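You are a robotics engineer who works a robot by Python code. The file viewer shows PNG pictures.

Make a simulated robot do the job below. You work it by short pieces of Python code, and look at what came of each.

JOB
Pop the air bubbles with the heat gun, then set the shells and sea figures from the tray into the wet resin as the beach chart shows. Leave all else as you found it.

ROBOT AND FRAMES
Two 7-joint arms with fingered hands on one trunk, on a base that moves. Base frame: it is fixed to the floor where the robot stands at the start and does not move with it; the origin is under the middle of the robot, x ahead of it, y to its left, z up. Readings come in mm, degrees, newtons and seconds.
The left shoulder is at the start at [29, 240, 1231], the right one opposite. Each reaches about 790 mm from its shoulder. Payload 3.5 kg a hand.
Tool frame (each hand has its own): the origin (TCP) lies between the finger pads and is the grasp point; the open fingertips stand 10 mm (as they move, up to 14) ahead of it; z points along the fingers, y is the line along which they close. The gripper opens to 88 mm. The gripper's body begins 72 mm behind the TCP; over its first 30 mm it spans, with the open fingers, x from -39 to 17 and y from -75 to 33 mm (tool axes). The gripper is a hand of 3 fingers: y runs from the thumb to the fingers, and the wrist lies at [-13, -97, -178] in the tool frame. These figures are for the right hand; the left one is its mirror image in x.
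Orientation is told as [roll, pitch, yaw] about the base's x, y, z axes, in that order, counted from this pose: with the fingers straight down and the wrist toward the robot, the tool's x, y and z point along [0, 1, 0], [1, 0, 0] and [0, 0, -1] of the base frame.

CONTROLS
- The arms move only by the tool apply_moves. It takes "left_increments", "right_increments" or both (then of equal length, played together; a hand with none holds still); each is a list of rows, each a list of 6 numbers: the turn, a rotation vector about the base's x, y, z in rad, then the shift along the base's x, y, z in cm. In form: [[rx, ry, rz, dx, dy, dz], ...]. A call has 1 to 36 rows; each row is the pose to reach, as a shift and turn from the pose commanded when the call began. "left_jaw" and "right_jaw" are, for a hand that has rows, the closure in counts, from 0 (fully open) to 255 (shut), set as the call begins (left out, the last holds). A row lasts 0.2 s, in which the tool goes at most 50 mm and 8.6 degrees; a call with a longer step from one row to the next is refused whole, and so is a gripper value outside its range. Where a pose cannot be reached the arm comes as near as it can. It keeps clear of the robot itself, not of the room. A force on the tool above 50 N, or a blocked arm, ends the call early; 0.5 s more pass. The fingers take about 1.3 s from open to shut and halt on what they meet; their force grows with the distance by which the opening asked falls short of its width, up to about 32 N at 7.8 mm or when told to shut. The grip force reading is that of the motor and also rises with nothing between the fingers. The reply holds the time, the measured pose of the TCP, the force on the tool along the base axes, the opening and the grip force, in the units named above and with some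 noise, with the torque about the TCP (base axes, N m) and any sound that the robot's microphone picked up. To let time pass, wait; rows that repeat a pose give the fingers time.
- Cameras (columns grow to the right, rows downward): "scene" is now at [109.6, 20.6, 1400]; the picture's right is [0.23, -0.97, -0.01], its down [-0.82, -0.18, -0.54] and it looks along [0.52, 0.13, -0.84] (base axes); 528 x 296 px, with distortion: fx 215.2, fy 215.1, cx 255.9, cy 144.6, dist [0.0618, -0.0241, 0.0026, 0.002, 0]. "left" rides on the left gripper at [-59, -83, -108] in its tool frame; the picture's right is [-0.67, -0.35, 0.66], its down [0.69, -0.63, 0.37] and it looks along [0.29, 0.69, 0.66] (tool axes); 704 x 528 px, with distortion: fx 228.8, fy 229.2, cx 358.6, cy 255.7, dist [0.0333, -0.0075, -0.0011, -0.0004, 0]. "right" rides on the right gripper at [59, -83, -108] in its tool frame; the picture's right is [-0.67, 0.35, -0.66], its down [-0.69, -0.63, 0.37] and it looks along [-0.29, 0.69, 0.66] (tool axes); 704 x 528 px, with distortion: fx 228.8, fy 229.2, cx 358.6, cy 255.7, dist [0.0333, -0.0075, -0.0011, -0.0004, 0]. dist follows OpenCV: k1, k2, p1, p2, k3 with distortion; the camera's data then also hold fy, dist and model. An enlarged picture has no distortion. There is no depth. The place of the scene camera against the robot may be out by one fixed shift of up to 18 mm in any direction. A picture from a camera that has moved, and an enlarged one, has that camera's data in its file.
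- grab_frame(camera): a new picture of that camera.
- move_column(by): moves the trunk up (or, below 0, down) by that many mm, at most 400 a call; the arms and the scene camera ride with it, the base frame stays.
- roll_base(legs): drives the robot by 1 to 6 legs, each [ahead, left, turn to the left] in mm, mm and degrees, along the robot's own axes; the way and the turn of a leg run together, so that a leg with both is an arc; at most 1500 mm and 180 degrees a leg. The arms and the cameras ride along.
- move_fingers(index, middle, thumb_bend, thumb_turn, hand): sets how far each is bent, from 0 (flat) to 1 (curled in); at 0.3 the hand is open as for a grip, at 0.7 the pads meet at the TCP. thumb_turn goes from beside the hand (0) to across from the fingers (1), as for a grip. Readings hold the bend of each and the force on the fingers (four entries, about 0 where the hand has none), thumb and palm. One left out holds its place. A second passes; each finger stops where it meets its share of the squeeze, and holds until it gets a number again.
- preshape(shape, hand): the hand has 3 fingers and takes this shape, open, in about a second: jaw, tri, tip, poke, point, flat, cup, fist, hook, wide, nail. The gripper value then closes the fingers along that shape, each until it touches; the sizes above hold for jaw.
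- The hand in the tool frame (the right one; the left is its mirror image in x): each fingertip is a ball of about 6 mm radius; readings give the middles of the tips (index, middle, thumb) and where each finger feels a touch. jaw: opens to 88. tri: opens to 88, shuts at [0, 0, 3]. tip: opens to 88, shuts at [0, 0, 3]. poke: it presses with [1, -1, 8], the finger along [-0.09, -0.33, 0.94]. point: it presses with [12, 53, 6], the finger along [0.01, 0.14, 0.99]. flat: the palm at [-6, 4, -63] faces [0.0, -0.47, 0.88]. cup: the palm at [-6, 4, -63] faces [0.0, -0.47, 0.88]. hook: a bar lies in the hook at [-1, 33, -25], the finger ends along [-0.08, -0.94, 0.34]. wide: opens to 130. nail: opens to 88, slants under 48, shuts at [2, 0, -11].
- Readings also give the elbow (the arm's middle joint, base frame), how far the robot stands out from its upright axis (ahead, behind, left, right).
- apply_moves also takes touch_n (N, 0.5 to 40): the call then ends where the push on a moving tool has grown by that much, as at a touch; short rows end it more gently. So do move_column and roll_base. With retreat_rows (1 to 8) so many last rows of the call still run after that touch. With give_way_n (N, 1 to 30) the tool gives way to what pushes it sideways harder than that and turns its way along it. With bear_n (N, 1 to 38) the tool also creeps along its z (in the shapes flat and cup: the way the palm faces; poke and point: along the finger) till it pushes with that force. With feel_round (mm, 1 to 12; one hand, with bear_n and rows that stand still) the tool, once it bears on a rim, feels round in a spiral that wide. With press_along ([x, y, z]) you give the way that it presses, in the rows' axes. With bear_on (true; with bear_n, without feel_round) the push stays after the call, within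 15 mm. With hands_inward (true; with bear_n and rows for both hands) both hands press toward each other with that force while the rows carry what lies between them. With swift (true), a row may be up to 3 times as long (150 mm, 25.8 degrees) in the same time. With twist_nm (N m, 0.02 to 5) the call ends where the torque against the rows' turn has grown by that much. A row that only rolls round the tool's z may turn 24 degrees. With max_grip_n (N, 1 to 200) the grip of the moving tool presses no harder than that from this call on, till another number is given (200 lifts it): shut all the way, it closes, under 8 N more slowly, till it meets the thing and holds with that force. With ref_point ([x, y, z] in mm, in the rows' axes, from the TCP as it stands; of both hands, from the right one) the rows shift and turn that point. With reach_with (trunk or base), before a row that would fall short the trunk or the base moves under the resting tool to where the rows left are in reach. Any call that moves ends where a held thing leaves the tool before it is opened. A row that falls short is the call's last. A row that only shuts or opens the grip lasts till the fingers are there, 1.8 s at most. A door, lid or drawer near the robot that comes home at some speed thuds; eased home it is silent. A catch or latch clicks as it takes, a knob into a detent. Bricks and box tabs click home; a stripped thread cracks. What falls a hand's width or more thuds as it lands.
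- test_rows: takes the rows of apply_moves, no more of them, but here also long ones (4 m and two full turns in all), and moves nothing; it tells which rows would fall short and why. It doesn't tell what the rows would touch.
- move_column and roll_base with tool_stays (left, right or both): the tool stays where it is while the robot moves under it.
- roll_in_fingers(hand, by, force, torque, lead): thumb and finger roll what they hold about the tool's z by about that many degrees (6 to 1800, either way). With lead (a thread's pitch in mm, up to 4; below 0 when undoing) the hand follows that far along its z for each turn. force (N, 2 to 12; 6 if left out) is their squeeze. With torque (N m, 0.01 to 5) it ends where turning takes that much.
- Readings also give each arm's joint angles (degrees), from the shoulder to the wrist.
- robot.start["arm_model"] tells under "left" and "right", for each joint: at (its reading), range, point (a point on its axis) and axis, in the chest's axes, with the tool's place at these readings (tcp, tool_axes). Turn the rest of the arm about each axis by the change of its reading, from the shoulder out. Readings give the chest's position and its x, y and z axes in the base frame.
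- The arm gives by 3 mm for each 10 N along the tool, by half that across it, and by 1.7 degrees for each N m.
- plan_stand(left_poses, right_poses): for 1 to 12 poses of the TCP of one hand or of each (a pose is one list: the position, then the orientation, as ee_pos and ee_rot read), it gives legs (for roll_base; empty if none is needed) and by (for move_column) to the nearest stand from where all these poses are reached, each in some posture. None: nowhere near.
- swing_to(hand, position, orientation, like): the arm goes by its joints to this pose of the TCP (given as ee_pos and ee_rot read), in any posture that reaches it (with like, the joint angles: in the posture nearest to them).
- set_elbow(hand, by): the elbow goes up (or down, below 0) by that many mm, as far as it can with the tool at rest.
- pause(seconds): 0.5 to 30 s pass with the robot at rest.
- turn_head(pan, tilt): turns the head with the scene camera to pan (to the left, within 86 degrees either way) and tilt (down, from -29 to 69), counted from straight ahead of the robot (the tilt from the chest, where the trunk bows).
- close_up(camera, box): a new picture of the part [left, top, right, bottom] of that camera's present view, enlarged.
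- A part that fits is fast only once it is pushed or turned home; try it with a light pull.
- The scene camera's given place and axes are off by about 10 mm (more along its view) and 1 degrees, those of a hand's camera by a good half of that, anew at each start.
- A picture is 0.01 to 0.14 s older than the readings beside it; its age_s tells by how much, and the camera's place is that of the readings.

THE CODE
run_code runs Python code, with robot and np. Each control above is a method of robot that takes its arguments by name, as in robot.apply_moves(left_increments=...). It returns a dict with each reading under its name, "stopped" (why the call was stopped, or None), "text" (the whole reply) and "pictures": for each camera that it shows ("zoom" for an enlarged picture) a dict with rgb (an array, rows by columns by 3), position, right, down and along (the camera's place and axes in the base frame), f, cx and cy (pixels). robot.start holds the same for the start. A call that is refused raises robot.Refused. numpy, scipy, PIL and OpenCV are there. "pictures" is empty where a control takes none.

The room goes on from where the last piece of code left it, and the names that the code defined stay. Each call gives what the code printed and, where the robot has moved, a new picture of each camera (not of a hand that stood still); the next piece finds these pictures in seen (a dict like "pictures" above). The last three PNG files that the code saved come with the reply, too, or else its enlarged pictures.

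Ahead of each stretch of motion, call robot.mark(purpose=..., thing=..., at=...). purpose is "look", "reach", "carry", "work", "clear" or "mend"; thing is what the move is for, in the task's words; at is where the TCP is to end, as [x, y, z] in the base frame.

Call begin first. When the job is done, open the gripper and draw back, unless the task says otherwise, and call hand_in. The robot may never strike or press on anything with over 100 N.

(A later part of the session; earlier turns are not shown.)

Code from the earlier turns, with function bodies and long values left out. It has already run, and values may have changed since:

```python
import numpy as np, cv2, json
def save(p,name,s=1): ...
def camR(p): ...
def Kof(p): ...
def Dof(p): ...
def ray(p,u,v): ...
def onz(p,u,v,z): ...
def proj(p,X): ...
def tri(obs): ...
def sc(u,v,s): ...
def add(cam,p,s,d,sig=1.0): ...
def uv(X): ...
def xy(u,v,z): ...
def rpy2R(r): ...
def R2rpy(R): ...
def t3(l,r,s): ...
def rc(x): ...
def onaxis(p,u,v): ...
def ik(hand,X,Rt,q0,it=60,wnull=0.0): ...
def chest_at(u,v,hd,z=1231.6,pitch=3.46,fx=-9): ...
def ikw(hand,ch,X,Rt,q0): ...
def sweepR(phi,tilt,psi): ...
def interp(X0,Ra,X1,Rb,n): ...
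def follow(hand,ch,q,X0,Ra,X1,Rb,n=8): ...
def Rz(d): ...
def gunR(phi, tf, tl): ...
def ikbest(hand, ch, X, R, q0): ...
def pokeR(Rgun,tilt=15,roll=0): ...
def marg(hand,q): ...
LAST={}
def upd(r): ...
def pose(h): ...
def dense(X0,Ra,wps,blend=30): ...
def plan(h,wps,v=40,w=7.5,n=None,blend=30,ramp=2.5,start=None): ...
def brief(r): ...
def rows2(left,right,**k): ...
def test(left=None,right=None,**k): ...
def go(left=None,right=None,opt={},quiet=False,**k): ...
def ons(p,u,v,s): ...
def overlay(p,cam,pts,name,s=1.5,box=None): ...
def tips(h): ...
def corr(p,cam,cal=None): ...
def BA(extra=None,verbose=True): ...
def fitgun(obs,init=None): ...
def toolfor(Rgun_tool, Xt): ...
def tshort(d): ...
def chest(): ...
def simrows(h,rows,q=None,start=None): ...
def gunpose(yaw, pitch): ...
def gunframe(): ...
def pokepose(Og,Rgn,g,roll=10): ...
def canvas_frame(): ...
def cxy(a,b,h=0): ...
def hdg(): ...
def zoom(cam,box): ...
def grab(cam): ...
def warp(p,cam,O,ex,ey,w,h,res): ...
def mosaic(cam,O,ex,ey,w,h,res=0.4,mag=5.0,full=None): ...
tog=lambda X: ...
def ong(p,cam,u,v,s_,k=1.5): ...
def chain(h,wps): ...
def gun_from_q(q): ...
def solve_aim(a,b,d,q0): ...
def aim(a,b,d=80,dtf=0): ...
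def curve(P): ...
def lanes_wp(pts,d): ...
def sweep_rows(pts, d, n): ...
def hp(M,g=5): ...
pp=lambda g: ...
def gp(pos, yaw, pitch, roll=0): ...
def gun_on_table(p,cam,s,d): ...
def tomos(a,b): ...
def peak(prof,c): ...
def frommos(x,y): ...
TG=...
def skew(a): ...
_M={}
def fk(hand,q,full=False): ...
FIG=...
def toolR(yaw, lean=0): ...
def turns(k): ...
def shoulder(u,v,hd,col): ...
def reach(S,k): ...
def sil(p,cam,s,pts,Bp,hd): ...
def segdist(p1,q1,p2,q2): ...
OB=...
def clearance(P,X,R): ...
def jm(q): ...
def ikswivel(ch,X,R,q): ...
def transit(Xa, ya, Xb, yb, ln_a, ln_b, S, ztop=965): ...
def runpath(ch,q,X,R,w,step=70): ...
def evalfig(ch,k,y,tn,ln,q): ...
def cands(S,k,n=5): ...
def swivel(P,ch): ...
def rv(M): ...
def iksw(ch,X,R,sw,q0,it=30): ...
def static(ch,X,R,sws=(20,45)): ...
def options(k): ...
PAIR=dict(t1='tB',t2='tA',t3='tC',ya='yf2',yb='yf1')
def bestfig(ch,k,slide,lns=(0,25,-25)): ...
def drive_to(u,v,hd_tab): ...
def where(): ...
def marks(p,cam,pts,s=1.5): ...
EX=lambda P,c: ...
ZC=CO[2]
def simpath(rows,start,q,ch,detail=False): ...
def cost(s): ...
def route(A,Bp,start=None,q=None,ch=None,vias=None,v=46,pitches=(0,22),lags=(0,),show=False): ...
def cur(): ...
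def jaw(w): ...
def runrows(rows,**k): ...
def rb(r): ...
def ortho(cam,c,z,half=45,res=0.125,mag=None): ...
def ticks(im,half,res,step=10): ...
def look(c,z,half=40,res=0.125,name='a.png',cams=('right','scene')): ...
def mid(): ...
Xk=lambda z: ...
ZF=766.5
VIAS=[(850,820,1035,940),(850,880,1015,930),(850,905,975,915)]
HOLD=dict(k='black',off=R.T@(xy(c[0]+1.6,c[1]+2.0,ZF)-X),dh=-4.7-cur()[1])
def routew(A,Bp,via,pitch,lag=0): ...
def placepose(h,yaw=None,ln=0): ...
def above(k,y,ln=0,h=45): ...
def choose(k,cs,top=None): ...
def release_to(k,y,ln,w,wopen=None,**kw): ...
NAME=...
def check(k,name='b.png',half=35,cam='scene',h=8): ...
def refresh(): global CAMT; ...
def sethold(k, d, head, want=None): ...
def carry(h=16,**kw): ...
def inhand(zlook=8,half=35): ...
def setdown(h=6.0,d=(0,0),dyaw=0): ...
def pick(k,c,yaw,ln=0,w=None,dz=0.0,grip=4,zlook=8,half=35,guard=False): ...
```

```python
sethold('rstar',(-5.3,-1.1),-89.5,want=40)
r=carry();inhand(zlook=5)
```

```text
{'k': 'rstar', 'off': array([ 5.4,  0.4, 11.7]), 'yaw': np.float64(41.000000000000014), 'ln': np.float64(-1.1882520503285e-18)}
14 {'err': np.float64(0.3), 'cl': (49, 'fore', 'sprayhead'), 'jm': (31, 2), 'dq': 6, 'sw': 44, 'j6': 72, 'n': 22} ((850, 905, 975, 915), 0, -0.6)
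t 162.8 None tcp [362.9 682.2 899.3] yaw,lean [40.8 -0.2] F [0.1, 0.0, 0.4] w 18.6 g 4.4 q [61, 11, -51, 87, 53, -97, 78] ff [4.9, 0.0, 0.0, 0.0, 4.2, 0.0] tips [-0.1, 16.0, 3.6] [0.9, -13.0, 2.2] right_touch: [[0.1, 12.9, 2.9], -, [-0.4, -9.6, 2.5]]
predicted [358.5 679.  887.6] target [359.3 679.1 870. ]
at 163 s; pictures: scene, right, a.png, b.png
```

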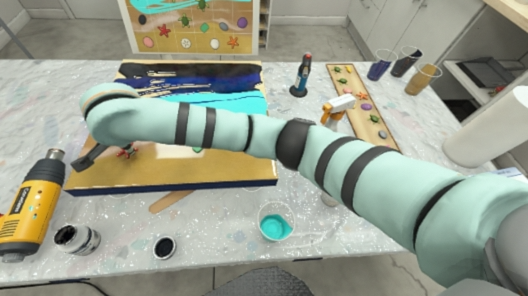

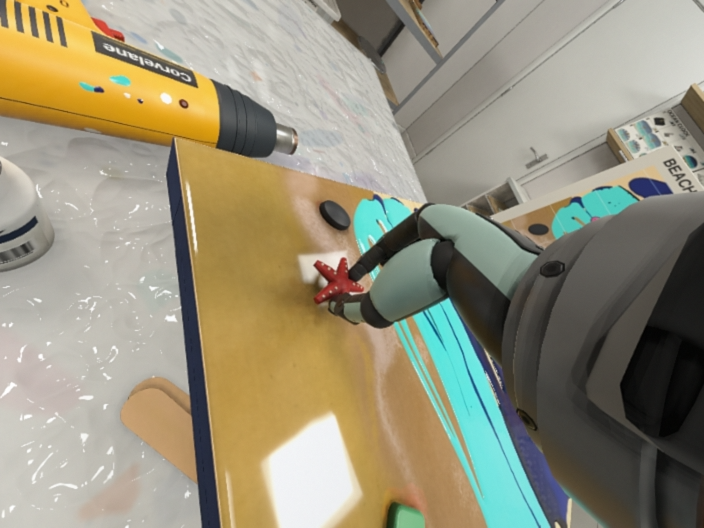

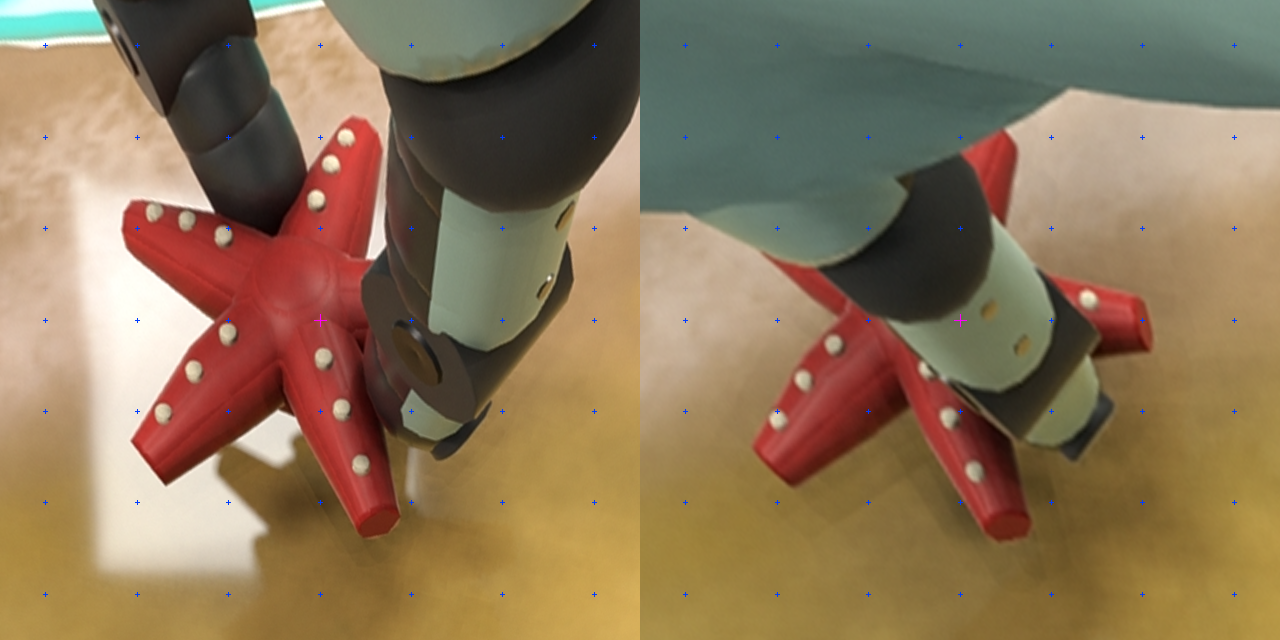

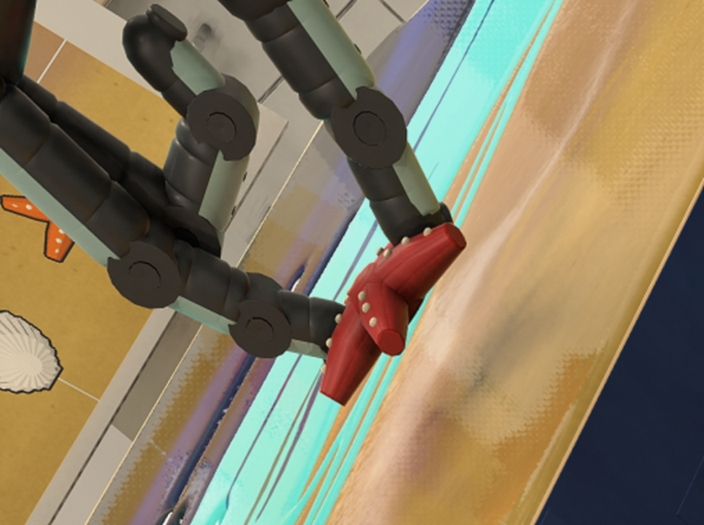

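```python
setdown(h=5.3,d=(1,0))
r=release_to('t3',15,0,54,wopen=31)
look(FIG['t3'][:2],ZF+5,half=40);_=check('rstar',half=40,h=6)
save(zoom('right',[270,255,370,345]),'c.png',1.2)
```

```text
t 163.9 None tcp [367.3 682.  887. ] yaw,lean [40.7  0.4] F [0.5, 0.7, 0.7] w 18.6 g 4.2 q [60, 11, -52, 86, 52, -96, 78] ff [4.9, 0.0, 0.0, 0.0, 4.3, 0.0] tips [-0.1, 16.0, 3.6] [0.9, -13.0, 2.2] right_touch: [[-0.4, 13.2, 2.7], -, [-0.4, -8.6, 1.9]]
bottom at [363.1 678.9   5.3]
t 165.2 None tcp [367.3 682.  887. ] yaw,lean [40.7  0.4] F [-0.4, -0.4, 0.5] w 29.5 g 0.0 q [60, 11, -52, 86, 52, -96, 78] ff [0.0, 0.1, 0.0, 0.0, 0.0, 0.1] tips [-0.3, 21.2, 4.9] [0.5, -21.7, 1.7]
15 {'err': np.float64(0.3), 'cl': (50, 'upper', 'sprayhead'), 'jm': (27, 4), 'dq': 9, 'sw': 33, 'j6': 75, 'n': 23} ((850, 820, 1035, 940), 0, -0.6)
t 170.2 None tcp [1093.9  872.6  811.3] yaw,lean [15.4 -0.2] F [-0.9, 0.2, 0.3] w 54.5 g 0.1 q [19, 51, 28, 51, 79, -74, -21] ff [0.0, 0.0, 0.1, 0.0, 0.0, 0.0] tips [0.5, 31.7, 3.8] [0.4, -34.2, 2.1]
at 170 s; pictures: scene, right, a.png, b.png, c.png
```

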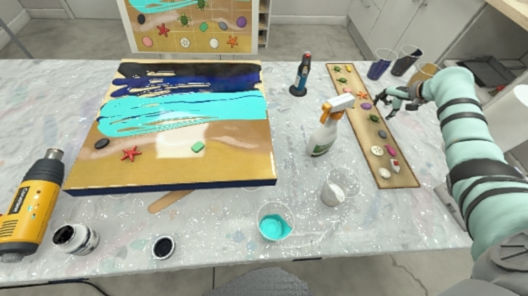

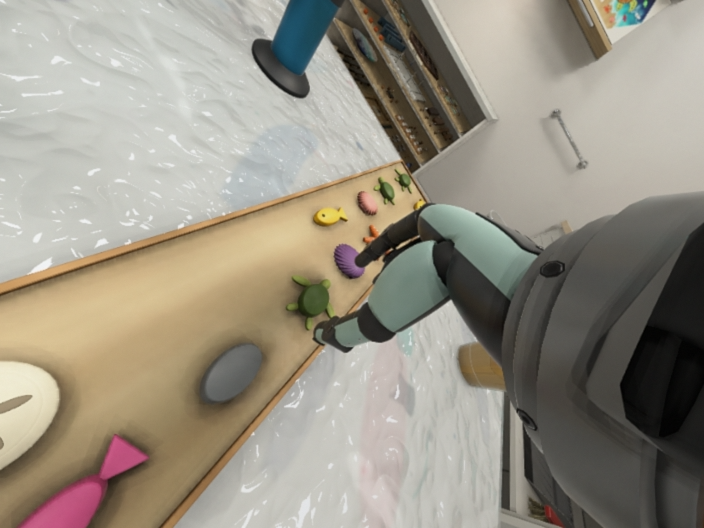

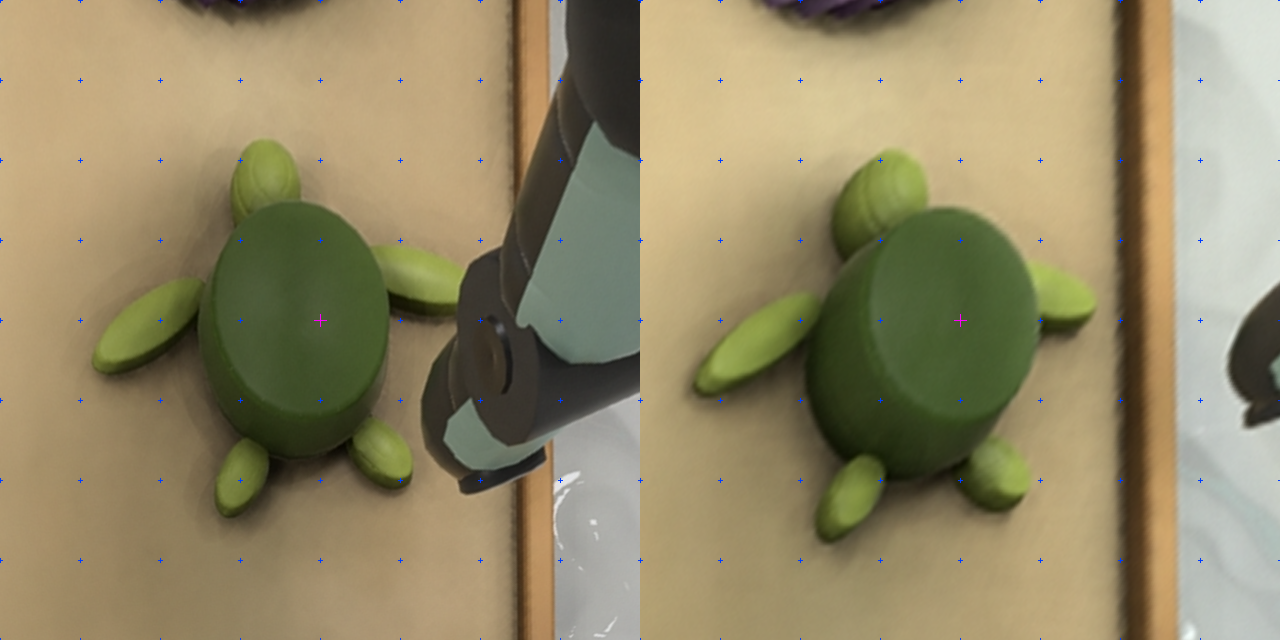

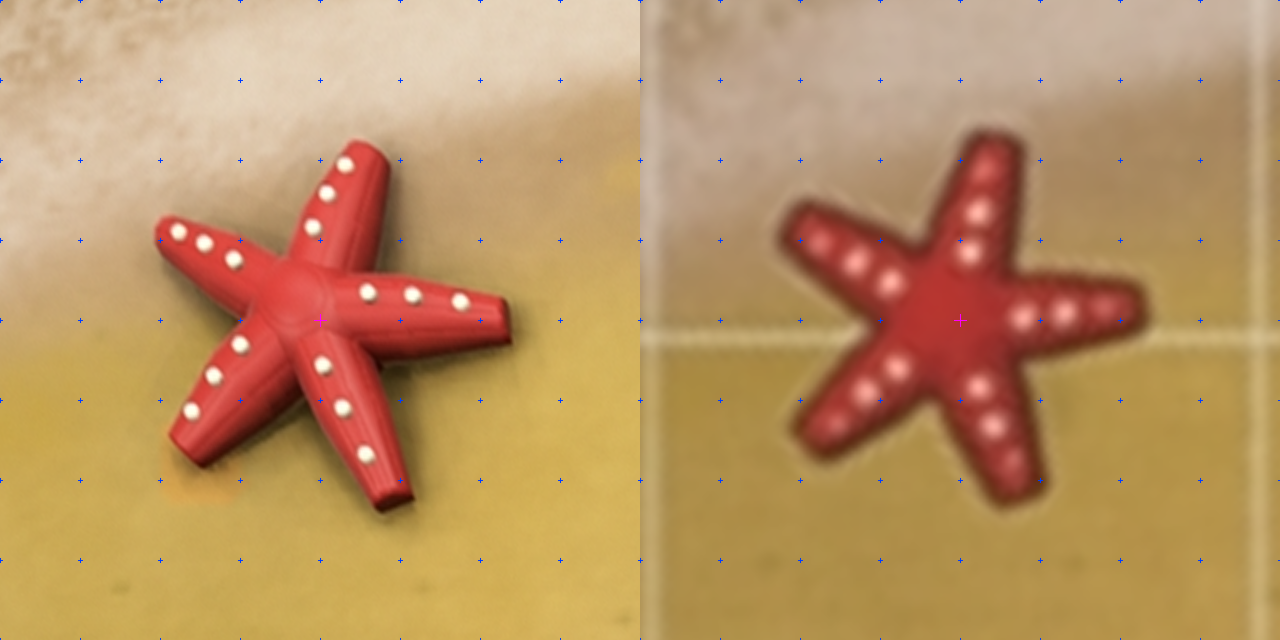

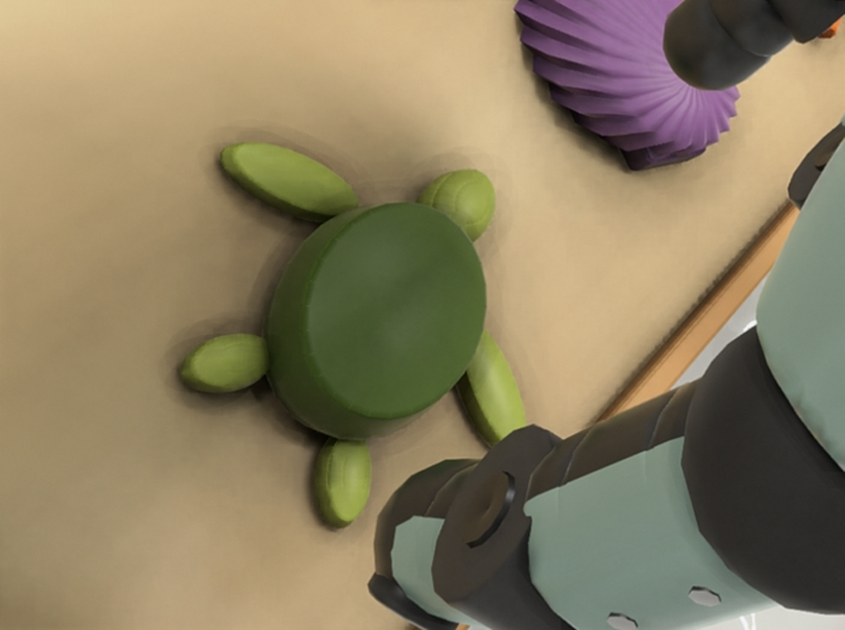

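```python
ch=chest();print(uv(ch[0]+ch[1]@_M['right'][1][1]))
def choose2(k,cs,c=None):
    ch=chest();tg=TG[PAIR.get(k,k)];c=c or FIG[k][:2]
    for y,tn,ln in cs:
        Rr=toolR(y,ln);Xa=xy(c[0],c[1],ZF+10)
        rows=plan('right',[(Xa+[0,0,20],Rr),(Xa,Rr)],v=15,w=8);s=simpath(rows,pose('right'),np.array(LAST['right_joint angles']),ch)
        b2=route((Xa,y,ln),(cxy(tg[0],tg[1],16),y+tn,ln),start=(Xa,Rr),q=s['q'],pitches=(0,),lags=(0,))
        f=lambda s:{x:(float(v) if x=='err' else v) for x,v in s.items() if x!='q'}
        print((y,y+tn,ln),round(b2[0]),'in',f(s),s['q'].round(),'\n      out',f(b2[2]))
choose2('t3',[(60,-10,0),(60,-10,15),(-40,-10,0),(27,-10,0)])
```

```text
[ 827.4  355.2 1172.6]
(60, 50, 0) 181 in {'err': 39.2, 'cl': (46, 'fore', 'towel'), 'jm': (7, 4), 'dq': 16, 'sw': 169, 'j6': 75, 'n': 9} [  39.   51.   66.   20.   54. -100.  -74.] 
      out {'err': 35.2, 'cl': (21, 'upper', 'cupT'), 'jm': (3, 2), 'dq': 15, 'sw': -15, 'j6': 102, 'n': 21}
(60, 50, 15) 605 in {'err': 0.8, 'cl': (53, 'fore', 'towel'), 'jm': (-1, 4), 'dq': 11, 'sw': -157, 'j6': 74, 'n': 9} [ 38.  56.  30.  11.  89. -81. -92.] 
      out {'err': 153.1, 'cl': (51, 'fore', 'towel'), 'jm': (-7, 4), 'dq': 9, 'sw': -173, 'j6': 81, 'n': 21}
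(-40, -50, 0) 64 in {'err': 0.3, 'cl': (1000000000,), 'jm': (40, 4), 'dq': 12, 'sw': 33, 'j6': 68, 'n': 10} [ 19.  40.  24.  64.  30. -74.  56.] 
      out {'err': 7.1, 'cl': (37, 'fore', 'sprayhead'), 'jm': (3, 2), 'dq': 11, 'sw': 3, 'j6': 77, 'n': 22}
(27, 17, 0) 14 in {'err': 0.2, 'cl': (1000000000,), 'jm': (19, 4), 'dq': 9, 'sw': 32, 'j6': 74, 'n': 5} [ 28.  52.  29.  31.  84. -74. -46.] 
      out {'err': 0.3, 'cl': (41, 'upper', 'cup'), 'jm': (24, 4), 'dq': 10, 'sw': 37, 'j6': 77, 'n': 21}
at 170 s; pictures: none, as the robot has not moved
```

```python
import inspect
print(VIAS,OB,FIG,TG,NAME,sep='\n')
look((1089.8,870.4),ZF+6,half=40)
print(cur())
```

```text
[(850, 820, 1035, 940), (850, 880, 1015, 930), (850, 905, 975, 915)]
[('sprayhead', array([ 897.8, -633. ,  966. ]), array([ 933.5, -676. ,  964. ]), 21), ('spray', array([ 921.9, -661.3,  770. ]), array([ 921.9, -661.3,  880. ]), 46), ('sprayneck', array([ 921.9, -661.3,  880. ]), array([ 921.9, -661.3,  950. ]), 22), ('torch', array([1191. , -595.6,  770. ]), array([1191. , -595.6,  880. ]), 24), ('torchhead', array([1128.9, -593.6,  889. ]), array([1211.8, -596.9,  890. ]), 20), ('cup', array([ 771.1, -701.5,  770. ]), array([ 771.1, -701.5,  835. ]), 52), ('cupT', array([ 666.4, -560.5,  770. ]), array([ 666.4, -560.5,  835. ]), 52), ('blue', array([1346.6, -898.2,  770. ]), array([1346.6, -898.2,  835. ]), 52), ('gold', array([ 1283.2, -1036.1,   770. ]), array([ 1283.2, -1036.1,   835. ]), 52), ('towel', array([ 1009.4, -1125.5,   770. ]), array([ 1009.4, -1125.5,   960. ]), 75), ('box', array([  802.8, -1045.2,   790. ]), array([  843.6, -1220.6,   790. ]), 72), ('chart', array([1176.7,   17.2, 1000. ]), array([1290.1, -469.8, 1000. ]), 50)]
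{'t1': (1038.0, 1149.0, 92), 'ya': (1087.5, 1146.0, -90), 't2': (1041.0, 1075.0, 170), 'pink': (1040.5, 1015.0, -100), 'ostar': (1090.0, 986.5, 90), 'yb': (1036.0, 938.5, -101), 'purple': (1084.0, 929.0, 195), 'glass': (1032.5, 886.5, 90), 't3': (1093.0, 871.0, 105), 'black': (1036.0, 848.5, 5), 'rstar': (1036.0, 800.0, -88), 'grey': (1089.5, 800.0, 85), 'dollar': (1045.5, 736.0, 0), 'pfish': (1089.5, 731.0, -80), 'boat': (1077.5, 681.5, -102), 'white': (1035.0, 658.5, 175)}
{'boat': (153.4, 278.4, 0), 'yf1': (328.6, 248.39999999999998, -19.4), 'yf2': (379.0, 198.39999999999998, 0), 'pfish': (73.4, 208.8, 198), 'tA': (169.4, 193.59999999999997, 120.6), 'tB': (268.6, 168.8, 64), 'tC': (199.0, 113.59999999999997, 90), 'black': (44.2, 113.19999999999999, 62), 'grey': (344.20000000000005, 98.39999999999998, 152), 'glass': (269.40000000000003, 93.59999999999997, 47), 'purple': (417.0, 112.39999999999998, 25), 'rstar': (115.0, 78.39999999999998, 4), 'pink': (45.400000000000006, 36.799999999999955, 115), 'dollar': (189.0, 36.39999999999998, 36), 'white': (304.20000000000005, 36.39999999999998, 88), 'ostar': (378.6, 43.19999999999999, 45)}
{'t1': 'turtle', 't2': 'turtle', 't3': 'turtle', 'ya': 'yellow fish', 'yb': 'yellow fish', 'pfish': 'pink fish', 'boat': 'boat', 'pink': 'pink shell', 'purple': 'purple shell', 'white': 'white shell', 'ostar': 'orange starfish', 'rstar': 'red starfish', 'dollar': 'sand dollar', 'glass': 'sea glass', 'black': 'black pebble', 'grey': 'grey pebble'}
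(array([1097.8, -867.7,  811.3]), np.float64(15.40000000000001), np.float64(-0.2000012184659674))
at 170 s; pictures: a.png
```

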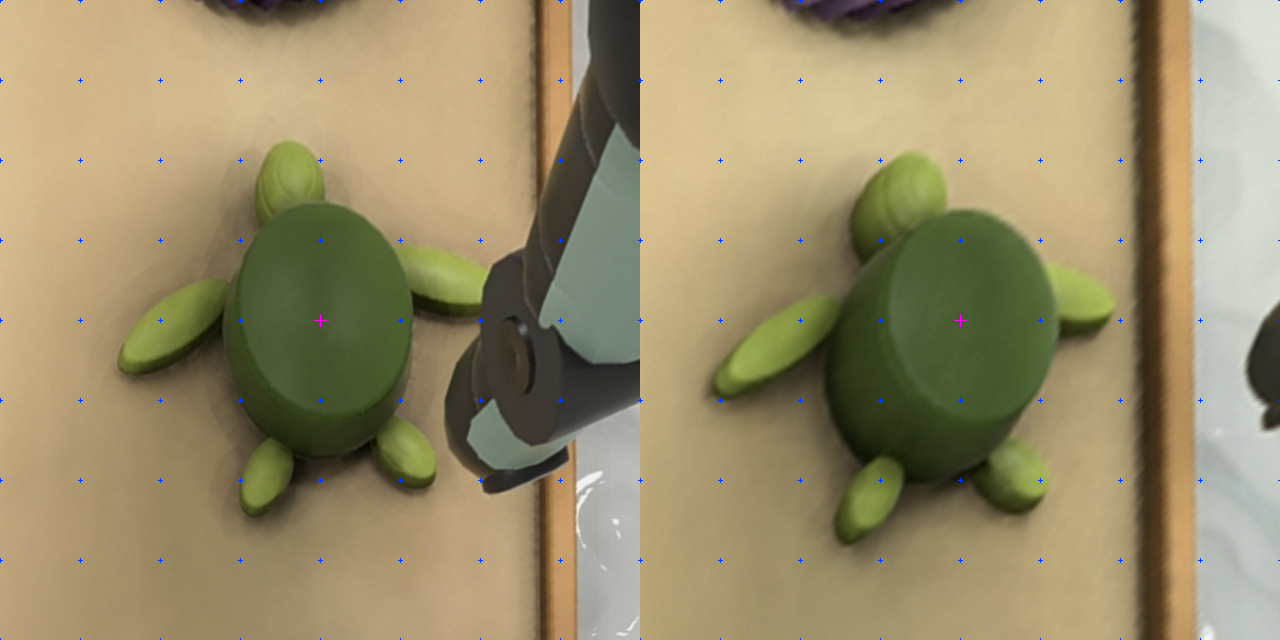

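```python
r=pick('t3',(1089.8-5.6,870.4-4.2),25,w=36,dz=0.5,guard=True,zlook=6)
```

```text
t 172.6 stopped=stopped in row 8 (right hand): the force on the tool changed by as much as was asked; the commanded pose now lies on the row's line, as far along as the tool got
 l [305.2, 30.4, 858.5] [-4.3, 0.1, -32.6] F[0.4, -0.6, -0.8] T[0.0, -0.01, 0.03] w99.4 g0.0 q[-21, 68, 21, 90, 139, -99, -53]
 r [1089.4, -857.6, 775.1] [0.1, 0.0, 37.7] F[-0.6, -0.5, 1.9] T[0.03, 0.0, -0.02] w35.6 g0.3 q[22, 49, 28, 42, 83, -74, -37]
 right_touch: [[1.6, 25.9, 11.0], -, [3.0, -27.7, 10.1]]
 right joints allow a turn about the tool's z of: [130.0, -10.0]
 stopped in row 8 (right hand): the force on the tool changed by as much as was asked; the commanded pose now lies on the row's line, as far along as the tool got
t 172.6 stopped in row 8 (right hand): the force on the tool changed by as much as was asked; the commanded pose now lies on the row's line, as far along as the tool got tcp [1082.2  866.7  775.1] yaw,lean [24.6 -0.1] F [-0.6, -0.5, 1.9] w 35.6 g 0.3 q [22, 49, 28, 42, 83, -74, -37] ff [1.3, 0.0, 0.1, 0.0, 0.4, 0.0] tips [-0.1, 24.0, 3.4] [0.7, -24.9, 2.4] right_touch: [[1.6, 25.9, 11.0], -, [3.0, -27.7, 10.1]]
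t 174.1 None tcp [1082.7  865.8  778.3] yaw,lean [24.6 -0. ] F [-0.2, 0.9, 2.7] w 14.8 g 3.0 q [22, 49, 28, 43, 83, -74, -36] ff [2.9, 0.0, 0.0, 0.0, 2.6, 0.0] tips [-0.4, 12.5, 3.2] [0.3, -14.4, 1.4] right_touch: [[-1.1, 11.9, 7.9], -, [-1.9, -12.1, 5.8]]
at 174 s; pictures: scene, right, a.png
```

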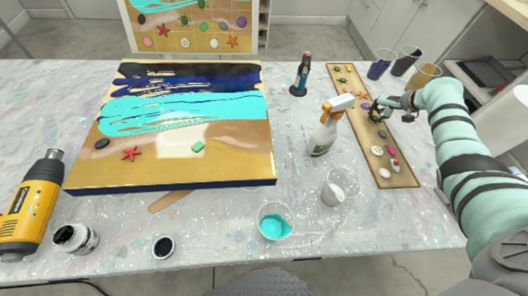

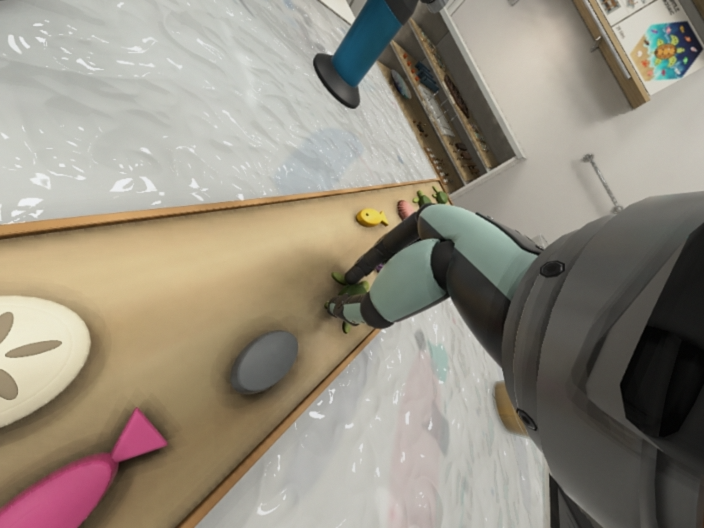

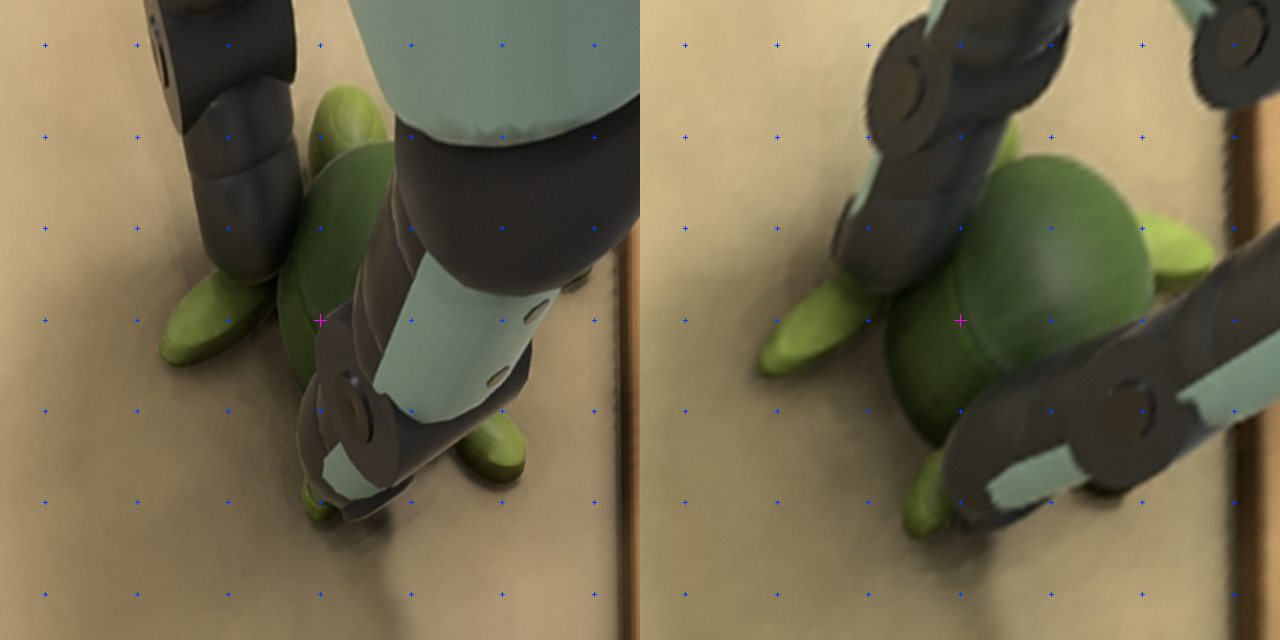

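```python
X,R=pose('right')
for cam,s,n in(('right',45,'a.png'),('scene',14,'b.png')):
    U=proj(corr(grab(cam),cam),X+R@np.array([0,0,5.]))[0]
    save(zoom(cam,[U[0]-s*1.33,U[1]-s,U[0]+s*1.33,U[1]+s]),n,1)
r=upd(robot.pause(seconds=0.5));rb(r);print(r['text'])
```

```text
t 174.6 None tcp [1082.6  866.1  778.6] yaw,lean [24.6 -0. ] F [0.1, -0.3, 3.1] w 11.8 g 3.9 q [22, 49, 28, 43, 83, -74, -36] ff [4.8, 0.1, 0.1, 0.0, 3.9, 0.0] tips [0.5, 11.3, 3.9] [-0.5, -13.2, 2.7] right_touch: [[-0.5, 12.5, 7.3], -, [0.2, -12.4, 6.7]]
t: 174.6
left_ee_pos: [305.0, 30.5, 858.4]
left_ee_rot: [-4.3, 0.1, -32.6]
left_wrist_force: [-0.2, -0.1, -0.8]
left_mean force: [0.03, -0.01, 0.05]
left_torque: [-0.05, -0.01, 0.01]
left_width: 99.4
left_grasp_force: 0.0
left_shape: wide
left_bend: [0.27, 0.27, 0.09, 0.98]
left_finger forces: [0.0, 0.0, 0.1, 0.0, 0.0, 0.1]
left_fingertips: [[-5.1, 54.9, -1.0], [9.2, 55.2, 0.7], [-0.5, -56.3, -1.8]]
left_joint angles: [-20.9, 67.6, 21.1, 90.2, 139.2, -98.8, -52.7]
left_elbow: [66.4, -118.9, 1078.3]
right_ee_pos: [1088.9, -858.1, 778.6]
right_ee_rot: [0.0, 0.0, 37.7]
right_wrist_force: [0.1, -0.3, 3.1]
right_mean force: [0.33, -0.01, 2.76]
right_torque: [-0.02, -0.01, 0.03]
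right_width: 11.8
right_grasp_force: 3.9
right_shape: tip
right_bend: [0.63, 0.98, 0.64, 1.0]
right_finger forces: [4.8, 0.1, 0.1, 0.0, 3.9, 0.0]
right_fingertips: [[0.5, 11.3, 3.9], [-7.5, -3.1, -45.4], [-0.5, -13.2, 2.7]]
right_touch: [[-0.5, 12.5, 7.3], -, [0.2, -12.4, 6.7]]
right_joint angles: [22.0, 49.2, 28.5, 42.8, 83.1, -74.2, -36.2]
right_elbow: [745.9, -862.9, 998.9]
trunk travel left (down, up): [-252.0, 203.0]
robot x, y, heading: [358.7, -550.6, 33.3]
stands out: [476.0, 265.0, 667.0, 735.0]
chest position: [365.3, -546.3, 1175.4]
chest axes: [[0.8318, 0.5439, -0.1106], [-0.5473, 0.8369, -0.0004], [0.0924, 0.0609, 0.9939]]
head pan, tilt: [-24.9, 50.1]
at 175 s; pictures: scene, a.png, b.png
```

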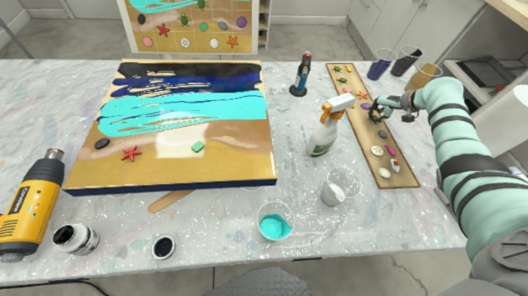

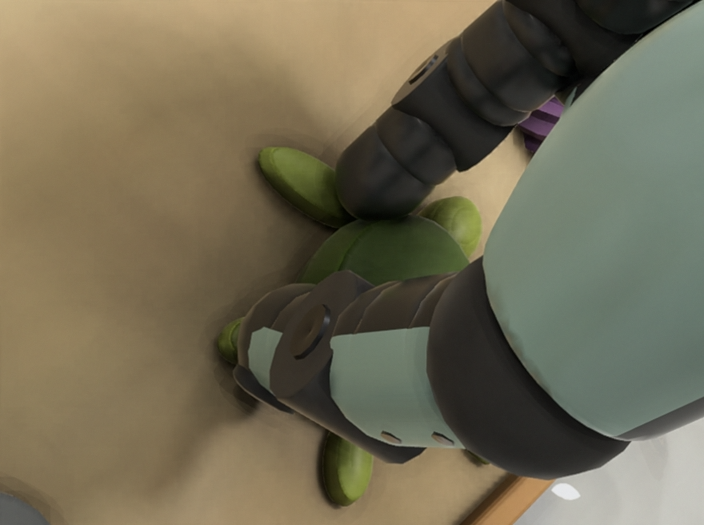

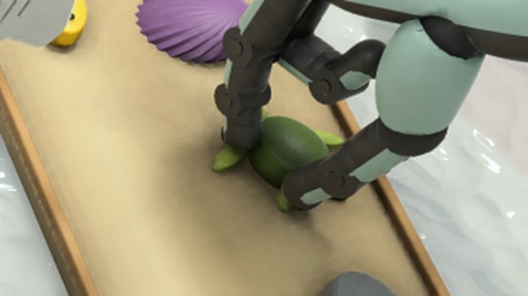

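```python
look((1082.7,865.8),ZF+4,half=35,res=35/320)
X,R=pose('right')
T=tips('right');print([uv(t) for t in T])
ims=[]
for cam,s in(('right',45),('scene',9)):
    U=proj(corr(grab(cam),cam),X+R@np.array([0,0,5.]))[0]
    p=zoom(cam,[U[0]-s*1.33,U[1]-s,U[0]+s*1.33,U[1]+s]);im=p['rgb'].copy();q=corr(p,cam)
    for t in (T[0],T[2]):
        u=proj(q,t)[0];rr=6*p['f']/np.dot(t-np.array(p['position']),p['along'])
        cv2.circle(im,(int(u[0]),int(u[1])),int(rr),(255,0,255),1)
    ims.append(cv2.resize(im,(int(im.shape[1]*600/im.shape[0]),600),interpolation=cv2.INTER_CUBIC))
save(np.hstack(ims),'b.png')
```

```text
[array([1077.4,  876.1,  774.7]), array([1090.7,  866.4,  824. ]), array([1088.5,  854.3,  775.9])]
at 175 s; pictures: a.png, b.png
```

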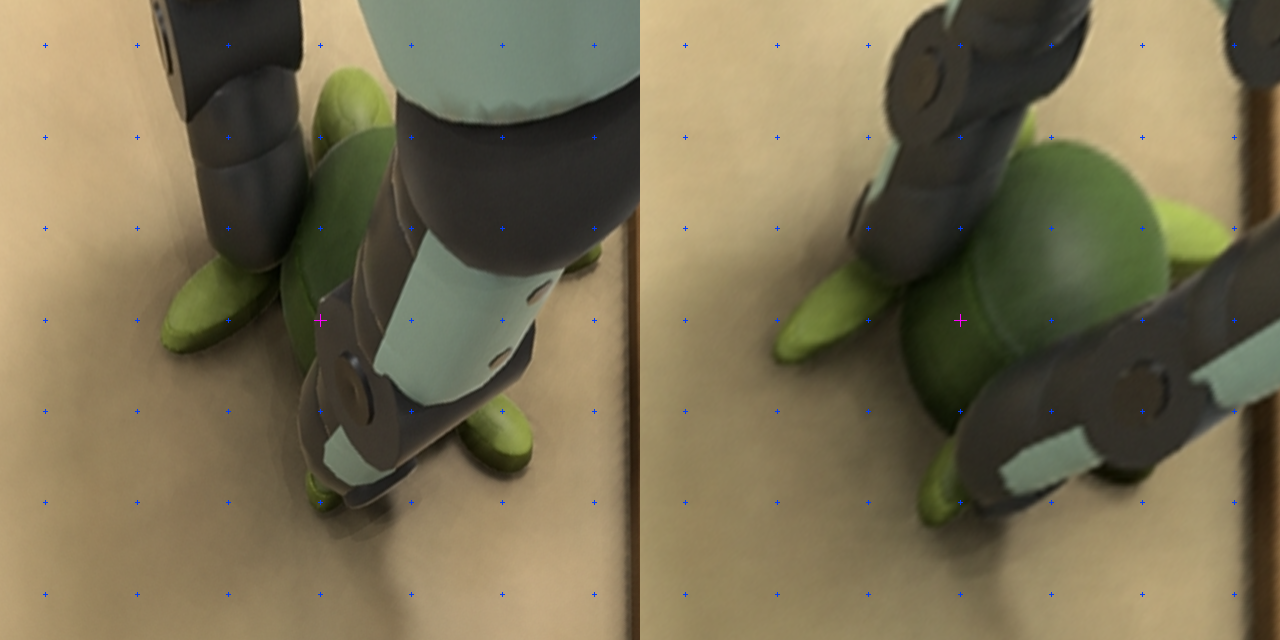

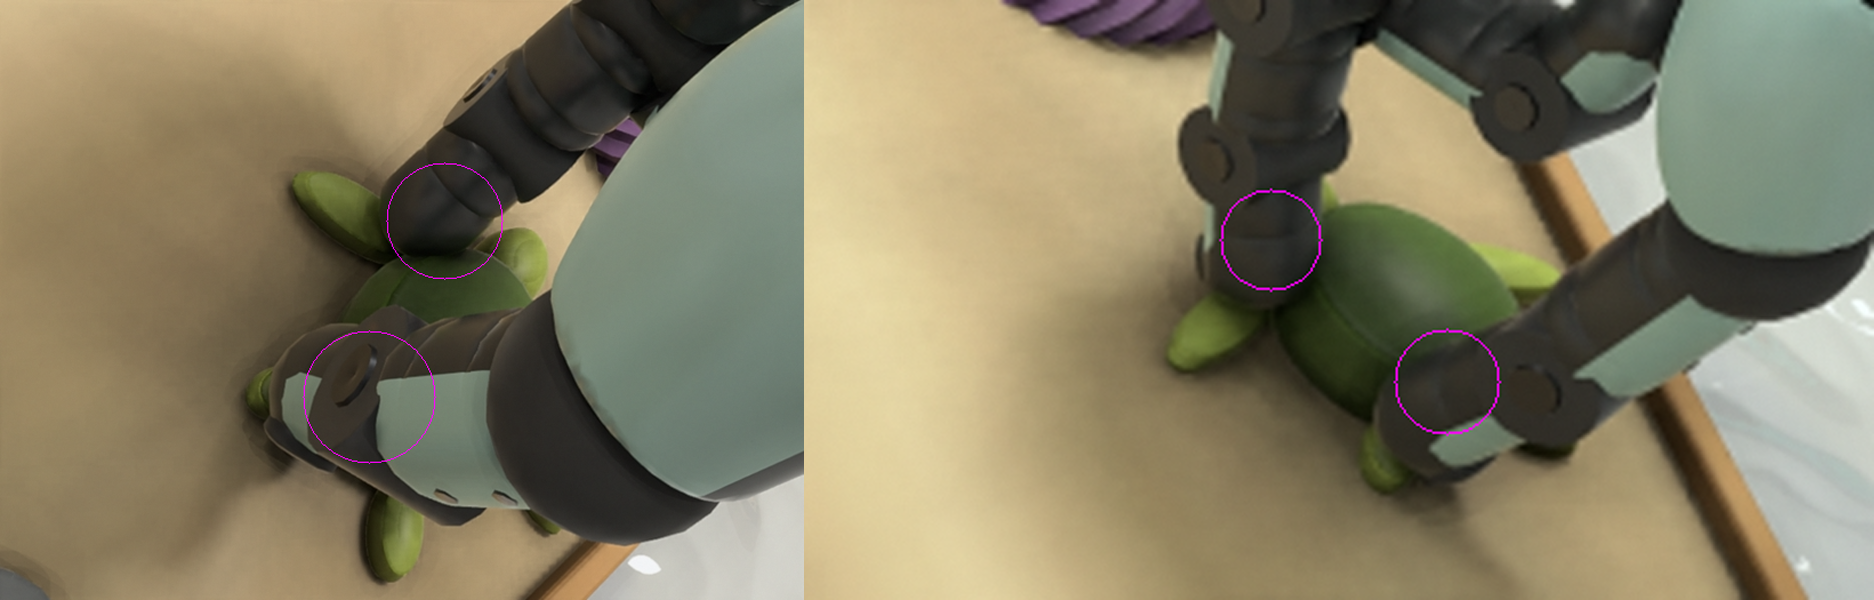

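```python
sethold('t3',(7.0,4.0),102,want=15)
robot.mark(purpose='carry',thing='turtle',at=[float(x) for x in placepose(5.5)[0]])
r=upd(robot.apply_moves(right_increments=[[0,0,0,0,0,.4],[0,0,0,0,0,1.0],[0,0,0,0,0,1.6]]));rb(r)
X,R=pose('right');c=uv(X+R@HOLD['off']);print(c);look(c[:2],c[2]+4,half=35,res=35/320)
ims=[]
for cam,s in(('right',45),('scene',9),('left',7)):
    U=proj(corr(grab(cam),cam),X+R@np.array([0,0,5.]))[0]
    im=zoom(cam,[U[0]-s*1.1,U[1]-s,U[0]+s*1.1,U[1]+s])['rgb']
    ims.append(cv2.resize(im,(int(im.shape[1]*500/im.shape[0]),500),interpolation=cv2.INTER_CUBIC))
save(np.hstack(ims),'b.png')
```

```text
{'k': 't3', 'off': array([-8. ,  0.4, 12.1]), 'yaw': np.float64(13.000000000000014), 'ln': np.float64(-0.0)}
t 175.6 stopped in row 3 (right hand): the held thing left the tool; the commanded pose is now the measured one tcp [1082.5  865.2  784.8] yaw,lean [24.6 -0.1] F [-0.6, 0.6, 0.6] w 0.2 g 0.0 q [21, 49, 28, 45, 83, -75, -34] ff [0.0, 0.0, 0.0, 0.1, 0.1, 0.1] tips [0.9, 4.3, 3.7] [-0.1, -6.7, 2.1]
[1089.6  868.9  772.7]
at 176 s; pictures: scene, right, a.png
```

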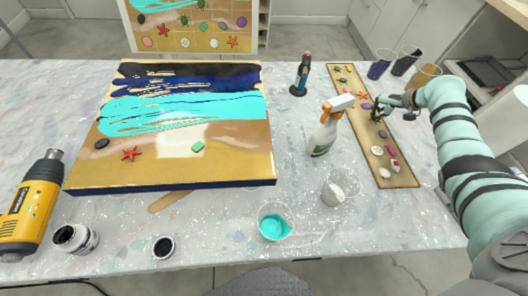

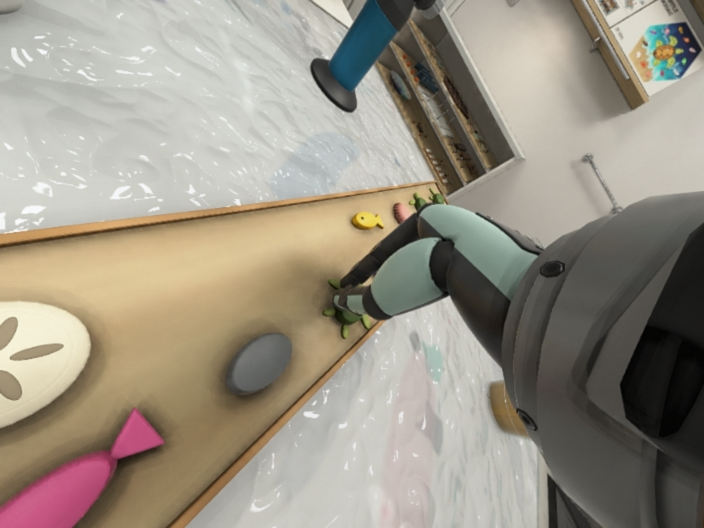

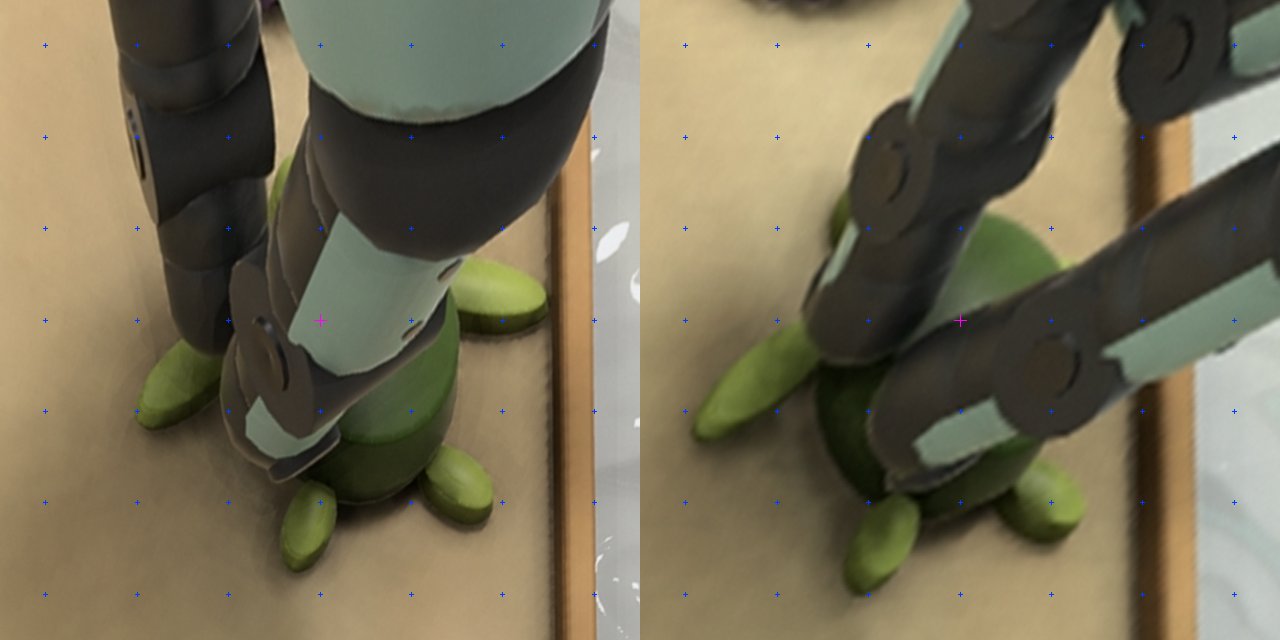

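```python
ims=[]
for cam,X,s in(('right',xy(1041,1075,ZF+5),22),('right',xy(1090,868,ZF+5),40),('left',xy(1090,868,ZF+5),9),('scene',xy(1041,1075,ZF+5),9)):
    U=proj(corr(grab(cam),cam),X)[0];print(U)
    try:
        im=zoom(cam,[U[0]-s*1.1,U[1]-s,U[0]+s*1.1,U[1]+s])['rgb']
        ims.append(cv2.resize(im,(660,600),interpolation=cv2.INTER_CUBIC))
    except Exception as e: print(e);ims.append(np.zeros((600,660,3),np.uint8))
save(np.vstack([np.hstack(ims[:2]),np.hstack(ims[2:])]),'b.png')
```

```text
[422.9 207.5]
[346.2 301.8]
[329.4  34.7]
[343.4  80. ]
at 176 s; pictures: b.png
```

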